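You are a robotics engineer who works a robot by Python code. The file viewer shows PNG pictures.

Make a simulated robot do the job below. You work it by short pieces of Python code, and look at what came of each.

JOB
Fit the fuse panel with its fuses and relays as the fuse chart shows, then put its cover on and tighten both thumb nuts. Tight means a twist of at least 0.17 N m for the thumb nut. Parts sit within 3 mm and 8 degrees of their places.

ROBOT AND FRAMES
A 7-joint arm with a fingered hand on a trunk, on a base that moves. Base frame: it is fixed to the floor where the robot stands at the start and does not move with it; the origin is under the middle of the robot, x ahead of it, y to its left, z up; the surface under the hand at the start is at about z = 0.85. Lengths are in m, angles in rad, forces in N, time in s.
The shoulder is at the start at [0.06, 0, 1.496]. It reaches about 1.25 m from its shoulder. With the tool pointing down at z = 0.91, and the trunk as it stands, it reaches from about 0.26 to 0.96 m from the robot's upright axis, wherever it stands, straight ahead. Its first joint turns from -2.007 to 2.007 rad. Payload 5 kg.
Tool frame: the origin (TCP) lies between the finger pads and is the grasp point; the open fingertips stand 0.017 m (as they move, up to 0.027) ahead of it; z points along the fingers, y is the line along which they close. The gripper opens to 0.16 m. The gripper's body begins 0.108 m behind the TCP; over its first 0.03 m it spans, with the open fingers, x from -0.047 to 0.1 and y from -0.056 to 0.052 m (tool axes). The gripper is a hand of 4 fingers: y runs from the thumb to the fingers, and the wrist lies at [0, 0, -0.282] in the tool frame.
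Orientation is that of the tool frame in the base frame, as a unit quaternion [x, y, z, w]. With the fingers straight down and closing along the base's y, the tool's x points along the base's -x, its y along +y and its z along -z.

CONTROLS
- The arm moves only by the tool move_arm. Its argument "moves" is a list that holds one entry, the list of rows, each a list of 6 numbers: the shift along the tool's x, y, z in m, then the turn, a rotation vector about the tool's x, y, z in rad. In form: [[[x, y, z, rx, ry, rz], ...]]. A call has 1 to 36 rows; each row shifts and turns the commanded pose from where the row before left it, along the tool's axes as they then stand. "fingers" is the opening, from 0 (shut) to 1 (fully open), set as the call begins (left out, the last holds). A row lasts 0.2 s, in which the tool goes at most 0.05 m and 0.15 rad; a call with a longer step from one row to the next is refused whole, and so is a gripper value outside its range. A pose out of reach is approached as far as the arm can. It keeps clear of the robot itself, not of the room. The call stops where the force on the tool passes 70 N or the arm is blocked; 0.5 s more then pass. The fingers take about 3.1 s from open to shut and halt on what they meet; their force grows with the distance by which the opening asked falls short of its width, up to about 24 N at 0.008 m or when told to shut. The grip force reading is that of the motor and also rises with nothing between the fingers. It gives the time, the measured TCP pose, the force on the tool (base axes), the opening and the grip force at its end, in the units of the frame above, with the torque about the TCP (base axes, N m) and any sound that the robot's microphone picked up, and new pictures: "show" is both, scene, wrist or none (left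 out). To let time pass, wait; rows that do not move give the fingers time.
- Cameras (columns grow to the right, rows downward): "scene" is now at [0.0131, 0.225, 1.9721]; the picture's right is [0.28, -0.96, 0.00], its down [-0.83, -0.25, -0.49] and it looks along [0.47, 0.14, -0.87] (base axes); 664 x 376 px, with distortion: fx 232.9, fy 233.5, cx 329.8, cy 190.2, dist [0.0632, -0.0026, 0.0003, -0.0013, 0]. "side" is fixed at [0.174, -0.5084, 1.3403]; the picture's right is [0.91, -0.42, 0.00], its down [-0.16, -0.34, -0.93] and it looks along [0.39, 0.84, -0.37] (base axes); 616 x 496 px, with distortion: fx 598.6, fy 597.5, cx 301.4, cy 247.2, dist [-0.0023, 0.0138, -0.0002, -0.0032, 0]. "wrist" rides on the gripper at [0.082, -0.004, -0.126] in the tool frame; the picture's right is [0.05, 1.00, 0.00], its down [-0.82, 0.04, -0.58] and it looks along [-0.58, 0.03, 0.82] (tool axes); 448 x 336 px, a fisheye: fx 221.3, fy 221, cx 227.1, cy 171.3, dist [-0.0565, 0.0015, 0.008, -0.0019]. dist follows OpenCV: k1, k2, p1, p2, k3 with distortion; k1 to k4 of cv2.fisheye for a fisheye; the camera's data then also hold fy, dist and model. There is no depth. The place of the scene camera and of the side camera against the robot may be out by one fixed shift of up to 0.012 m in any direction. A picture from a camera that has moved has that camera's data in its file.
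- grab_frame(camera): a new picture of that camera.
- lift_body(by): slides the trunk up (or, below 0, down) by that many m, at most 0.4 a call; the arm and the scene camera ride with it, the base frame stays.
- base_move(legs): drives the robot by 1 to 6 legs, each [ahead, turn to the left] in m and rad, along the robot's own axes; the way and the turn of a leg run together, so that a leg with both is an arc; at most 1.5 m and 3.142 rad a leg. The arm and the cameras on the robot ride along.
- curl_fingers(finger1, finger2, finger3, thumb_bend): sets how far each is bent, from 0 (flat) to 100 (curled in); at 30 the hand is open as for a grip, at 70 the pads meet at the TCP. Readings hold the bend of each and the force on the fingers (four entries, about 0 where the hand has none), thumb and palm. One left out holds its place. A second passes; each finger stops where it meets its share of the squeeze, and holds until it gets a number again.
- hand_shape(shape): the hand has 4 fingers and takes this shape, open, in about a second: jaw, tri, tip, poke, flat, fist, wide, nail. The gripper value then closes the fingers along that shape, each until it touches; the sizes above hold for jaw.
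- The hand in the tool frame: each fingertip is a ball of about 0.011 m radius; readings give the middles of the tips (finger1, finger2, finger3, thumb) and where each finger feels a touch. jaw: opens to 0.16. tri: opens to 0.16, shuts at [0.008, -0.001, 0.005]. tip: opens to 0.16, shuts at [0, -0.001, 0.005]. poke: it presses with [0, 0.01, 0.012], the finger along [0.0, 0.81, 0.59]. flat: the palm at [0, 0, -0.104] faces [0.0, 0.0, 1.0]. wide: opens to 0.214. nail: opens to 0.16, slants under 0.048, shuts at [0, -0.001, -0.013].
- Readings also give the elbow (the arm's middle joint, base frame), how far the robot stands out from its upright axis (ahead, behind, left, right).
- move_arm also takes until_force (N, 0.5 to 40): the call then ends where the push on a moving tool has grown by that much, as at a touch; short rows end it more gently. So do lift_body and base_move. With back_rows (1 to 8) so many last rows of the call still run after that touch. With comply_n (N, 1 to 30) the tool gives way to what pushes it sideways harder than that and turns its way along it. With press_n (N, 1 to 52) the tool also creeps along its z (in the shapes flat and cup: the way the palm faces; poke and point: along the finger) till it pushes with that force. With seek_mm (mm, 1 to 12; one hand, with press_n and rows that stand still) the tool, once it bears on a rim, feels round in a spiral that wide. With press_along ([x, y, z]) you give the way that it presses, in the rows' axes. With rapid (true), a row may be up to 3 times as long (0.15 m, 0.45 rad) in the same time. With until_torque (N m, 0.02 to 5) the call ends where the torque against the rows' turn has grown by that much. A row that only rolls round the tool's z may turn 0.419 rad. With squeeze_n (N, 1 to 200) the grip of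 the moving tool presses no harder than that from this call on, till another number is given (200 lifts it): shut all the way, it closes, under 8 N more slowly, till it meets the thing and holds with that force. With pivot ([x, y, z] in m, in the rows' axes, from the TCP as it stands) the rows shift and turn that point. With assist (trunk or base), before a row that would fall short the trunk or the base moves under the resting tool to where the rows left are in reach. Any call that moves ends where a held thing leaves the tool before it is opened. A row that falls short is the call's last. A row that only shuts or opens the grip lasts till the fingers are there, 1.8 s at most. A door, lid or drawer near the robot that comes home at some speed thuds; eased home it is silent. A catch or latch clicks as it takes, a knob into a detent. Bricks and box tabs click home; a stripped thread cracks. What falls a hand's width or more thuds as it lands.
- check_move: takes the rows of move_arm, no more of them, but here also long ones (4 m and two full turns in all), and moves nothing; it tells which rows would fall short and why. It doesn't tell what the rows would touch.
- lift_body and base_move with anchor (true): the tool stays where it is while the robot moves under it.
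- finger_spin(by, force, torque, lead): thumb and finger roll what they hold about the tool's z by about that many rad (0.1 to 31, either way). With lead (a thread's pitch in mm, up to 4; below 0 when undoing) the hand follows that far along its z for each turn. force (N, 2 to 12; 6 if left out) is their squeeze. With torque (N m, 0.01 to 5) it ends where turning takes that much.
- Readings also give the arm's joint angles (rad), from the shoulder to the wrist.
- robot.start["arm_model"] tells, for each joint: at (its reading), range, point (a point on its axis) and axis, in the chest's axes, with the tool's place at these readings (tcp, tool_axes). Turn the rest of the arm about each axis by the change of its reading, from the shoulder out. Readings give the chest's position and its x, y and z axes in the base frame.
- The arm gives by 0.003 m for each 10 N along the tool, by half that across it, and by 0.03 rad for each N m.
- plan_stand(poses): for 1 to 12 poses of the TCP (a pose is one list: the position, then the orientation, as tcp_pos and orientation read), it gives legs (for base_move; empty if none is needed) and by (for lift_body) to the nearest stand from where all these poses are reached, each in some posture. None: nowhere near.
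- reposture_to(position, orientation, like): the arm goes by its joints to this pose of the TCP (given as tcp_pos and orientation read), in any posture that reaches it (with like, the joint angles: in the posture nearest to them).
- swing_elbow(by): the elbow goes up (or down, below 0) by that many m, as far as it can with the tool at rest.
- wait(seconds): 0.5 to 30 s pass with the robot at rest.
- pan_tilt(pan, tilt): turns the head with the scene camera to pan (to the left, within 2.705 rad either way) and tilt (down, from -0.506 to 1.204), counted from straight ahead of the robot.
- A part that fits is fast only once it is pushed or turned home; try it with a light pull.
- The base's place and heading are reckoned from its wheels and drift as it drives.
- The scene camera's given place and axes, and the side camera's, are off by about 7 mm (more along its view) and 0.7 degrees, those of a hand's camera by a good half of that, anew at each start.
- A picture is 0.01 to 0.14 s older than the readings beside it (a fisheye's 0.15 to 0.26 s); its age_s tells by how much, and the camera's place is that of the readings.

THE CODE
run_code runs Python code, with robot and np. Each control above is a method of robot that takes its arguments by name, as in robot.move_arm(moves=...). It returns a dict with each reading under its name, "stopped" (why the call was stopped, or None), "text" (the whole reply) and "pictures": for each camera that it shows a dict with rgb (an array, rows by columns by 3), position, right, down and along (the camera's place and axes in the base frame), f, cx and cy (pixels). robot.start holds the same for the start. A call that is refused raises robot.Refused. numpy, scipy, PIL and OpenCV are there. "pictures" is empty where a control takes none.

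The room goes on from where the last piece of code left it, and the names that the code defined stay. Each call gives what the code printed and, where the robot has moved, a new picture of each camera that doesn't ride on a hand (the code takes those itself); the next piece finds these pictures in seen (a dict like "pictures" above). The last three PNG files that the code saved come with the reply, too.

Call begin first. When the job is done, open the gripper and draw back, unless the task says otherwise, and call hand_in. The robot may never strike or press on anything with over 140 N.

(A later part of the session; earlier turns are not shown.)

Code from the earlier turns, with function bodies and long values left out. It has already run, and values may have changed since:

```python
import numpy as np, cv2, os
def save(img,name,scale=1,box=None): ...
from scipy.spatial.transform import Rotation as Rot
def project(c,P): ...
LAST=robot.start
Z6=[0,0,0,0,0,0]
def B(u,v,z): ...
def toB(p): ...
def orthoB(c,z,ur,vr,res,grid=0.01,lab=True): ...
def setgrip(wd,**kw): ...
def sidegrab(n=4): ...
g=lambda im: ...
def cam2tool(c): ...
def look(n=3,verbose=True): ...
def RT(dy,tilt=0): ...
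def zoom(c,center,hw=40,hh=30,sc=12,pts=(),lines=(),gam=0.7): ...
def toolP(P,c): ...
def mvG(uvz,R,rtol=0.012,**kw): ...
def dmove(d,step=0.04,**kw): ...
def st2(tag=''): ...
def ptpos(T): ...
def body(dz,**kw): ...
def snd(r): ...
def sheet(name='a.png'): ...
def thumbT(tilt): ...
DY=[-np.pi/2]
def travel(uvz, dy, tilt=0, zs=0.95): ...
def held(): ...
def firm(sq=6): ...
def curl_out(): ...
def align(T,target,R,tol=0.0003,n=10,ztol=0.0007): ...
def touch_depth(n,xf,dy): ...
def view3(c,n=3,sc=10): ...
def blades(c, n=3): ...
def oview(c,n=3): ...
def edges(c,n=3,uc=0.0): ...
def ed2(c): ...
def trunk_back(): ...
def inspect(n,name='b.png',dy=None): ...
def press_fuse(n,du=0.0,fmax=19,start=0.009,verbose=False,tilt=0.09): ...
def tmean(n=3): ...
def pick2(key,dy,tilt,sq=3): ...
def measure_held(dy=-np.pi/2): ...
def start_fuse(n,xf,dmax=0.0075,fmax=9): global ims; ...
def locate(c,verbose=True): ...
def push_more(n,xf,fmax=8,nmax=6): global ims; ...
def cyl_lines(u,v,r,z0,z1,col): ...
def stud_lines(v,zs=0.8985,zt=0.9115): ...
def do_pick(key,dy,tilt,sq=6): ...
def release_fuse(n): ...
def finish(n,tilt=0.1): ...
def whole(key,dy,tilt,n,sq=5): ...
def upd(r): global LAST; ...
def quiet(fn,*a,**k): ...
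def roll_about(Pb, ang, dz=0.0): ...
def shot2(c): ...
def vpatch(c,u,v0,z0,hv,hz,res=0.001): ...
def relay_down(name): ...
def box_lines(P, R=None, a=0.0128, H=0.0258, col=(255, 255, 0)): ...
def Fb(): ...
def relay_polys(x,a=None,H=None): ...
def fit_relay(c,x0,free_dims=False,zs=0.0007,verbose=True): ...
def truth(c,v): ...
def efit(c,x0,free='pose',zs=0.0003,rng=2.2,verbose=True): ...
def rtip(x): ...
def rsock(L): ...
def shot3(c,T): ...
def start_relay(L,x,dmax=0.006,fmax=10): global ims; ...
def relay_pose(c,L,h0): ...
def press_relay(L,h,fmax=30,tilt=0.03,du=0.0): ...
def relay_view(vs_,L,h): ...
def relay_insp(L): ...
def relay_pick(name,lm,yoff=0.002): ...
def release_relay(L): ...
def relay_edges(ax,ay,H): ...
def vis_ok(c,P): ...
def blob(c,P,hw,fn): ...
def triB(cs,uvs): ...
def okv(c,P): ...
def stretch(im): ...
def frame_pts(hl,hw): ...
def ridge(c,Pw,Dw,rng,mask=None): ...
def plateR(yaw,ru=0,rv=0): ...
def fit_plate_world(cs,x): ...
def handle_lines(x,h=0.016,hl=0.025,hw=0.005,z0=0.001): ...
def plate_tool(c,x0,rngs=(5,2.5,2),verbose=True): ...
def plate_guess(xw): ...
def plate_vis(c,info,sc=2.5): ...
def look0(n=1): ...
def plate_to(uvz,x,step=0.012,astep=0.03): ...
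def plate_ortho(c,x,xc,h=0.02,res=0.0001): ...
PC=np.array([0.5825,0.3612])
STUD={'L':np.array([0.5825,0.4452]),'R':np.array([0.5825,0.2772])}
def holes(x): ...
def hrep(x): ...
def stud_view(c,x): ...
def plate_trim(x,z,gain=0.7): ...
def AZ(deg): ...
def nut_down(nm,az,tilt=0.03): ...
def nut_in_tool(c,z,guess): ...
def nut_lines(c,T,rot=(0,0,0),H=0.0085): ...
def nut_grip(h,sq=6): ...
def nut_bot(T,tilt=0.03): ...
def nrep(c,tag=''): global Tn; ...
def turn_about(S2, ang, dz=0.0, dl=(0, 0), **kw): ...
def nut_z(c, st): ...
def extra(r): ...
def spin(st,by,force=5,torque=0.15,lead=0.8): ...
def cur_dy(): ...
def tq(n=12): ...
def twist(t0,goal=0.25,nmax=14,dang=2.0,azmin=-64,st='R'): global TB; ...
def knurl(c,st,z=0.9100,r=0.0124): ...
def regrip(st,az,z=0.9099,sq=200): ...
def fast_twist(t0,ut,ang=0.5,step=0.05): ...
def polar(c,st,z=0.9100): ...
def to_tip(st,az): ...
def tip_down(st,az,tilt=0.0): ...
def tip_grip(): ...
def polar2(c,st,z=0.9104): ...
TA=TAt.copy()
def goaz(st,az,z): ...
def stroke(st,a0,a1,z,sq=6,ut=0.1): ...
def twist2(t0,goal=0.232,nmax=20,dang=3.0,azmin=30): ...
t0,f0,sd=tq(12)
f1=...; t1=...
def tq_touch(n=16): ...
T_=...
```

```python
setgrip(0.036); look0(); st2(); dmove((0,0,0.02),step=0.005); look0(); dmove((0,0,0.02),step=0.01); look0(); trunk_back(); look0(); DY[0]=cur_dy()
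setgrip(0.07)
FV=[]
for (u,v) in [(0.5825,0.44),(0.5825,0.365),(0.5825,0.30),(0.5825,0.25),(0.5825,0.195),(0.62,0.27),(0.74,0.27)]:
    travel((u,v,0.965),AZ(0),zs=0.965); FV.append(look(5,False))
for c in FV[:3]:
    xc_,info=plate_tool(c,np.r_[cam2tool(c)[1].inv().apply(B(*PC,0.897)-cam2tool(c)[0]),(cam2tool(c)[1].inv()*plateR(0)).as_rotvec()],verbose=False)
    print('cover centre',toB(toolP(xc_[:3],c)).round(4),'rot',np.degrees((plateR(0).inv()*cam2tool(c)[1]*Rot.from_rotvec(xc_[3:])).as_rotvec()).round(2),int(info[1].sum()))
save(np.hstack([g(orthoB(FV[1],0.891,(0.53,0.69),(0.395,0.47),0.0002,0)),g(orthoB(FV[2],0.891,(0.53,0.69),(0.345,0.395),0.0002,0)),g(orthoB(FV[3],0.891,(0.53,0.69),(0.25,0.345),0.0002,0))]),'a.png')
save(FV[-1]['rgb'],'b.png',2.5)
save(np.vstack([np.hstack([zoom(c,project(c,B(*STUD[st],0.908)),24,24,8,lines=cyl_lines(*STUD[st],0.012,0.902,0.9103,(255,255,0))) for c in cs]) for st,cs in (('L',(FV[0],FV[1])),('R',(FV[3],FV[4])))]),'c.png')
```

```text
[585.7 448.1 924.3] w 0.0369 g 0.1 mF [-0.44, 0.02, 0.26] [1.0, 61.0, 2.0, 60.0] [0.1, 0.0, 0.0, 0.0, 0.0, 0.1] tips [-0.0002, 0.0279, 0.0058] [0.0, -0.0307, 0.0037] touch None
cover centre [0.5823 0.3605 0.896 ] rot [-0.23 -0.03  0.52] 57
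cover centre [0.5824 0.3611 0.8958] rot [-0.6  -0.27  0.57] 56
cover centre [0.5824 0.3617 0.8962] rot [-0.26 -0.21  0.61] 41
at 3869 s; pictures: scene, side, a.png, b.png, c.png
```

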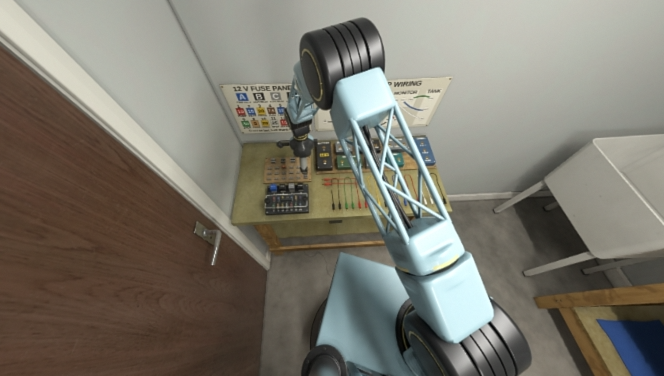

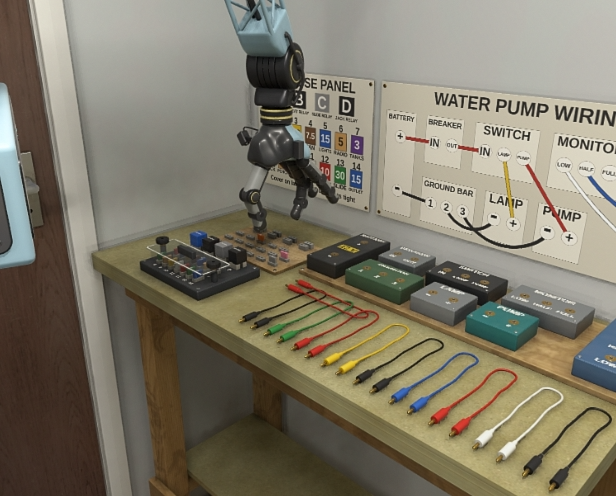

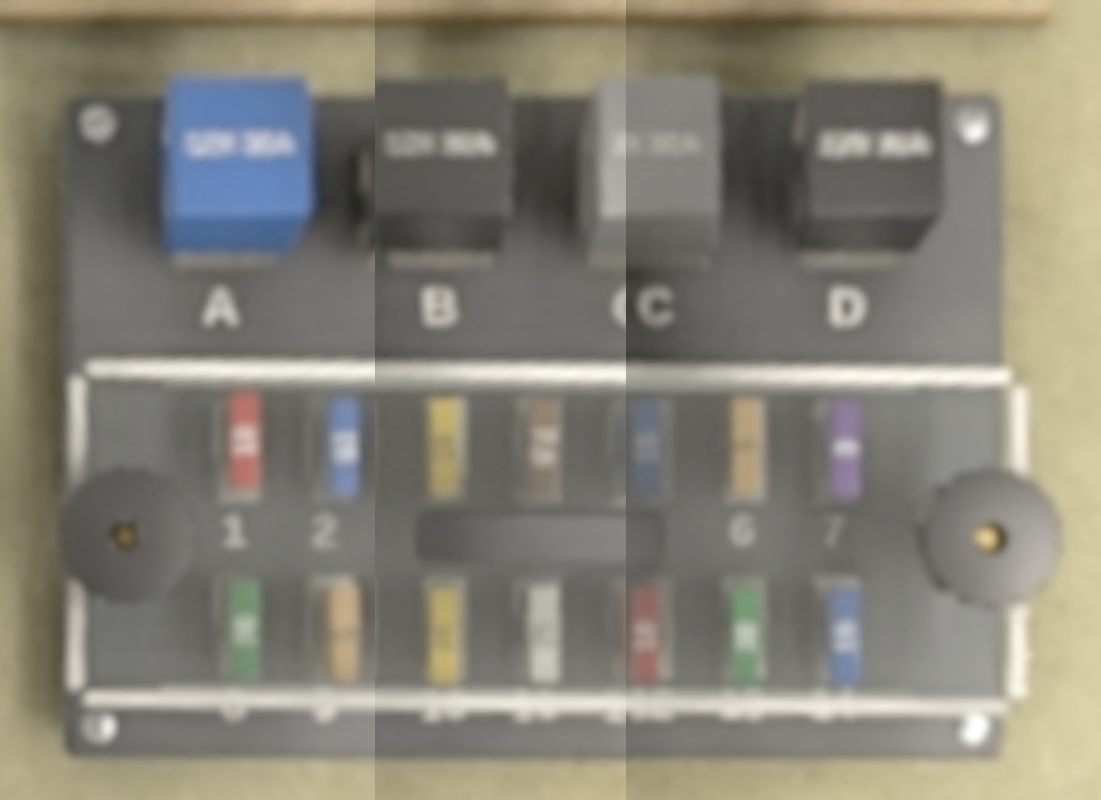

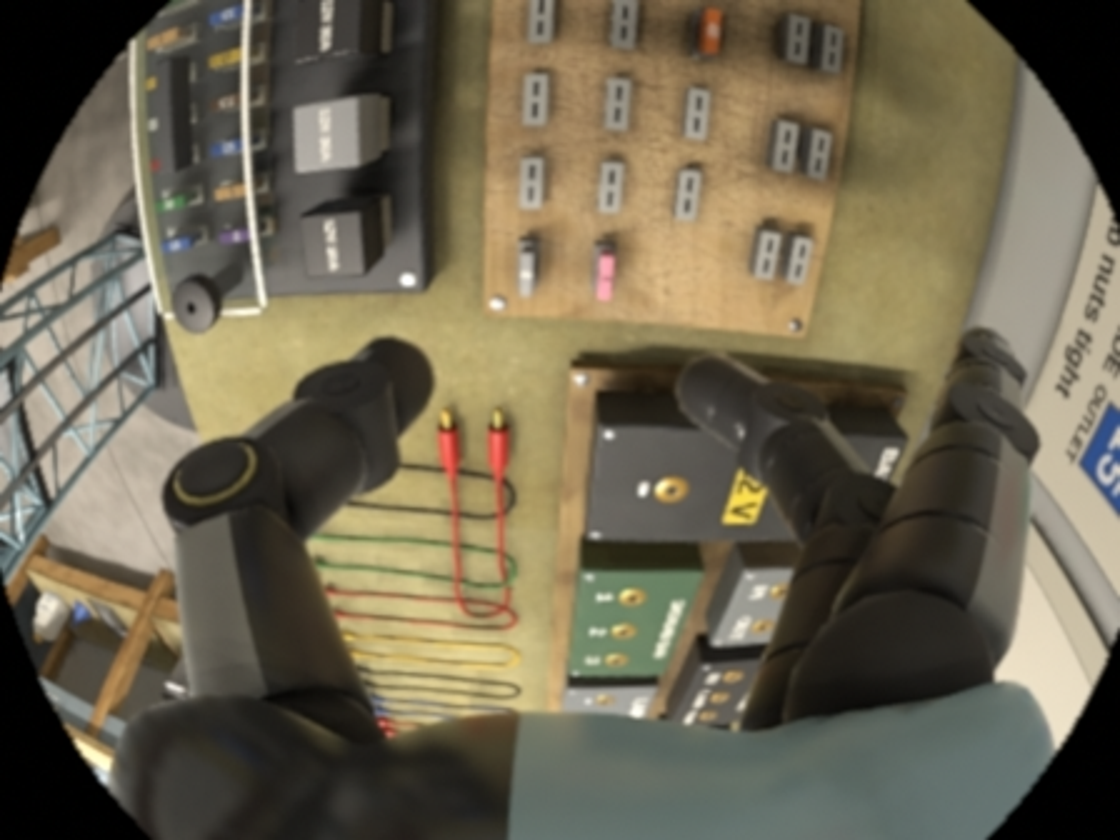

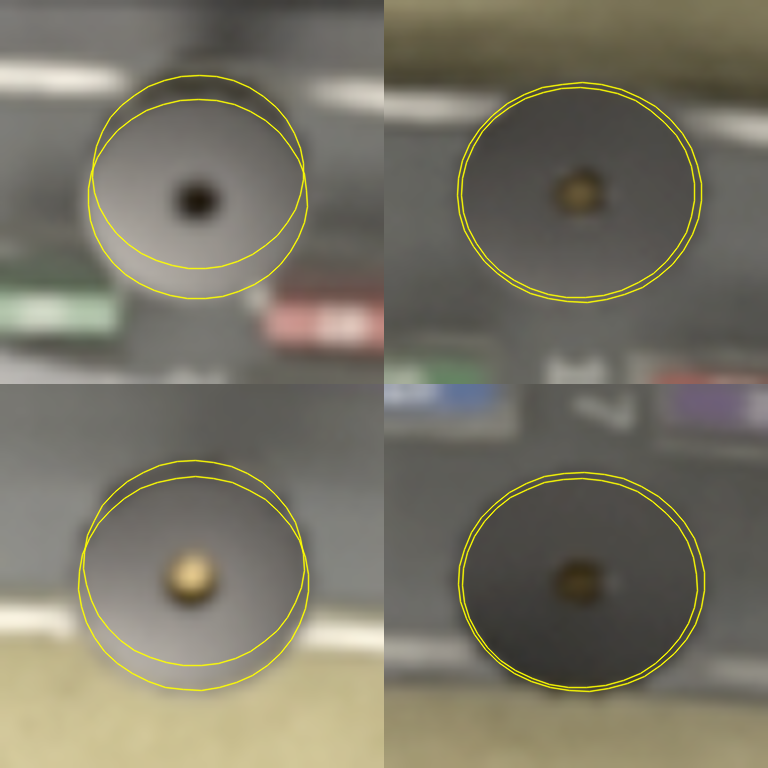

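```python
mvG((0.70,0.2,1.05),RT(AZ(0)),step=0.025); look0()
mvG((0.55,-0.05,1.13),RT(AZ(20)),step=0.03); look0()
upd(robot.hand_shape(shape='jaw')); setgrip(0.16,squeeze_n=200); st2()
ss=[sidegrab() for _ in range(6)]; im=np.mean([(x_['rgb'] if isinstance(x_,dict) else x_).astype(float) for x_ in ss],0).astype(np.uint8)
save(g(im),'c.png',6,(115,205,325,315))
```

```text
[ 549.8  -48.9 1131.4] w 0.1597 g 0.0 mF [0.4, -0.15, -0.13] [30.0, 30.0, 30.0, 25.0] [0.0, 0.1, 0.0, 0.1, 0.0, 0.0] tips [-0.0005, 0.0921, 0.0061] [0.0008, -0.093, 0.0051] touch None
at 3876 s; pictures: scene, side, c.png
```

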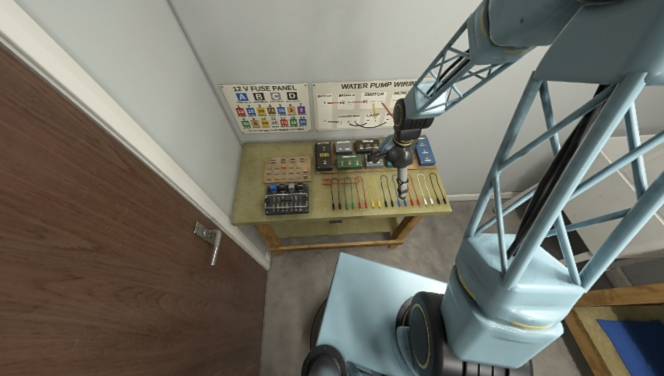

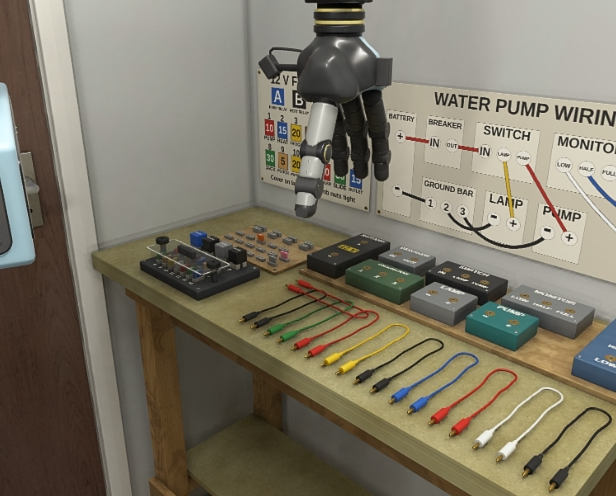

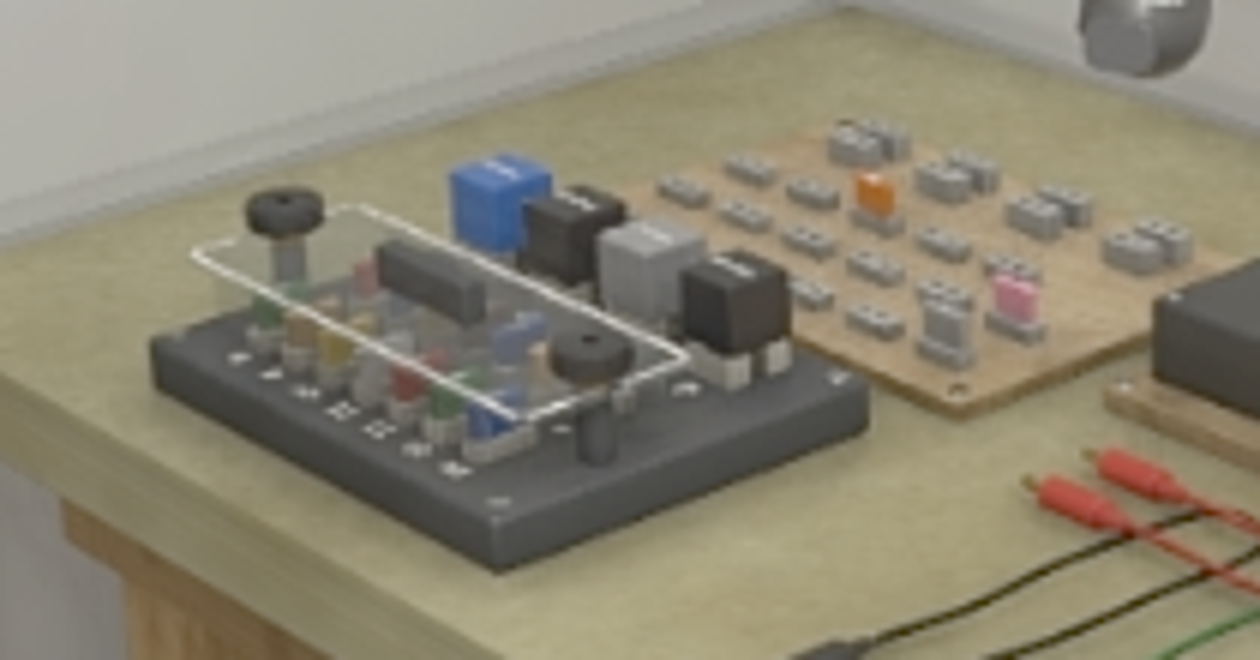

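Request:
hand_in()

```text
Handed in.
```

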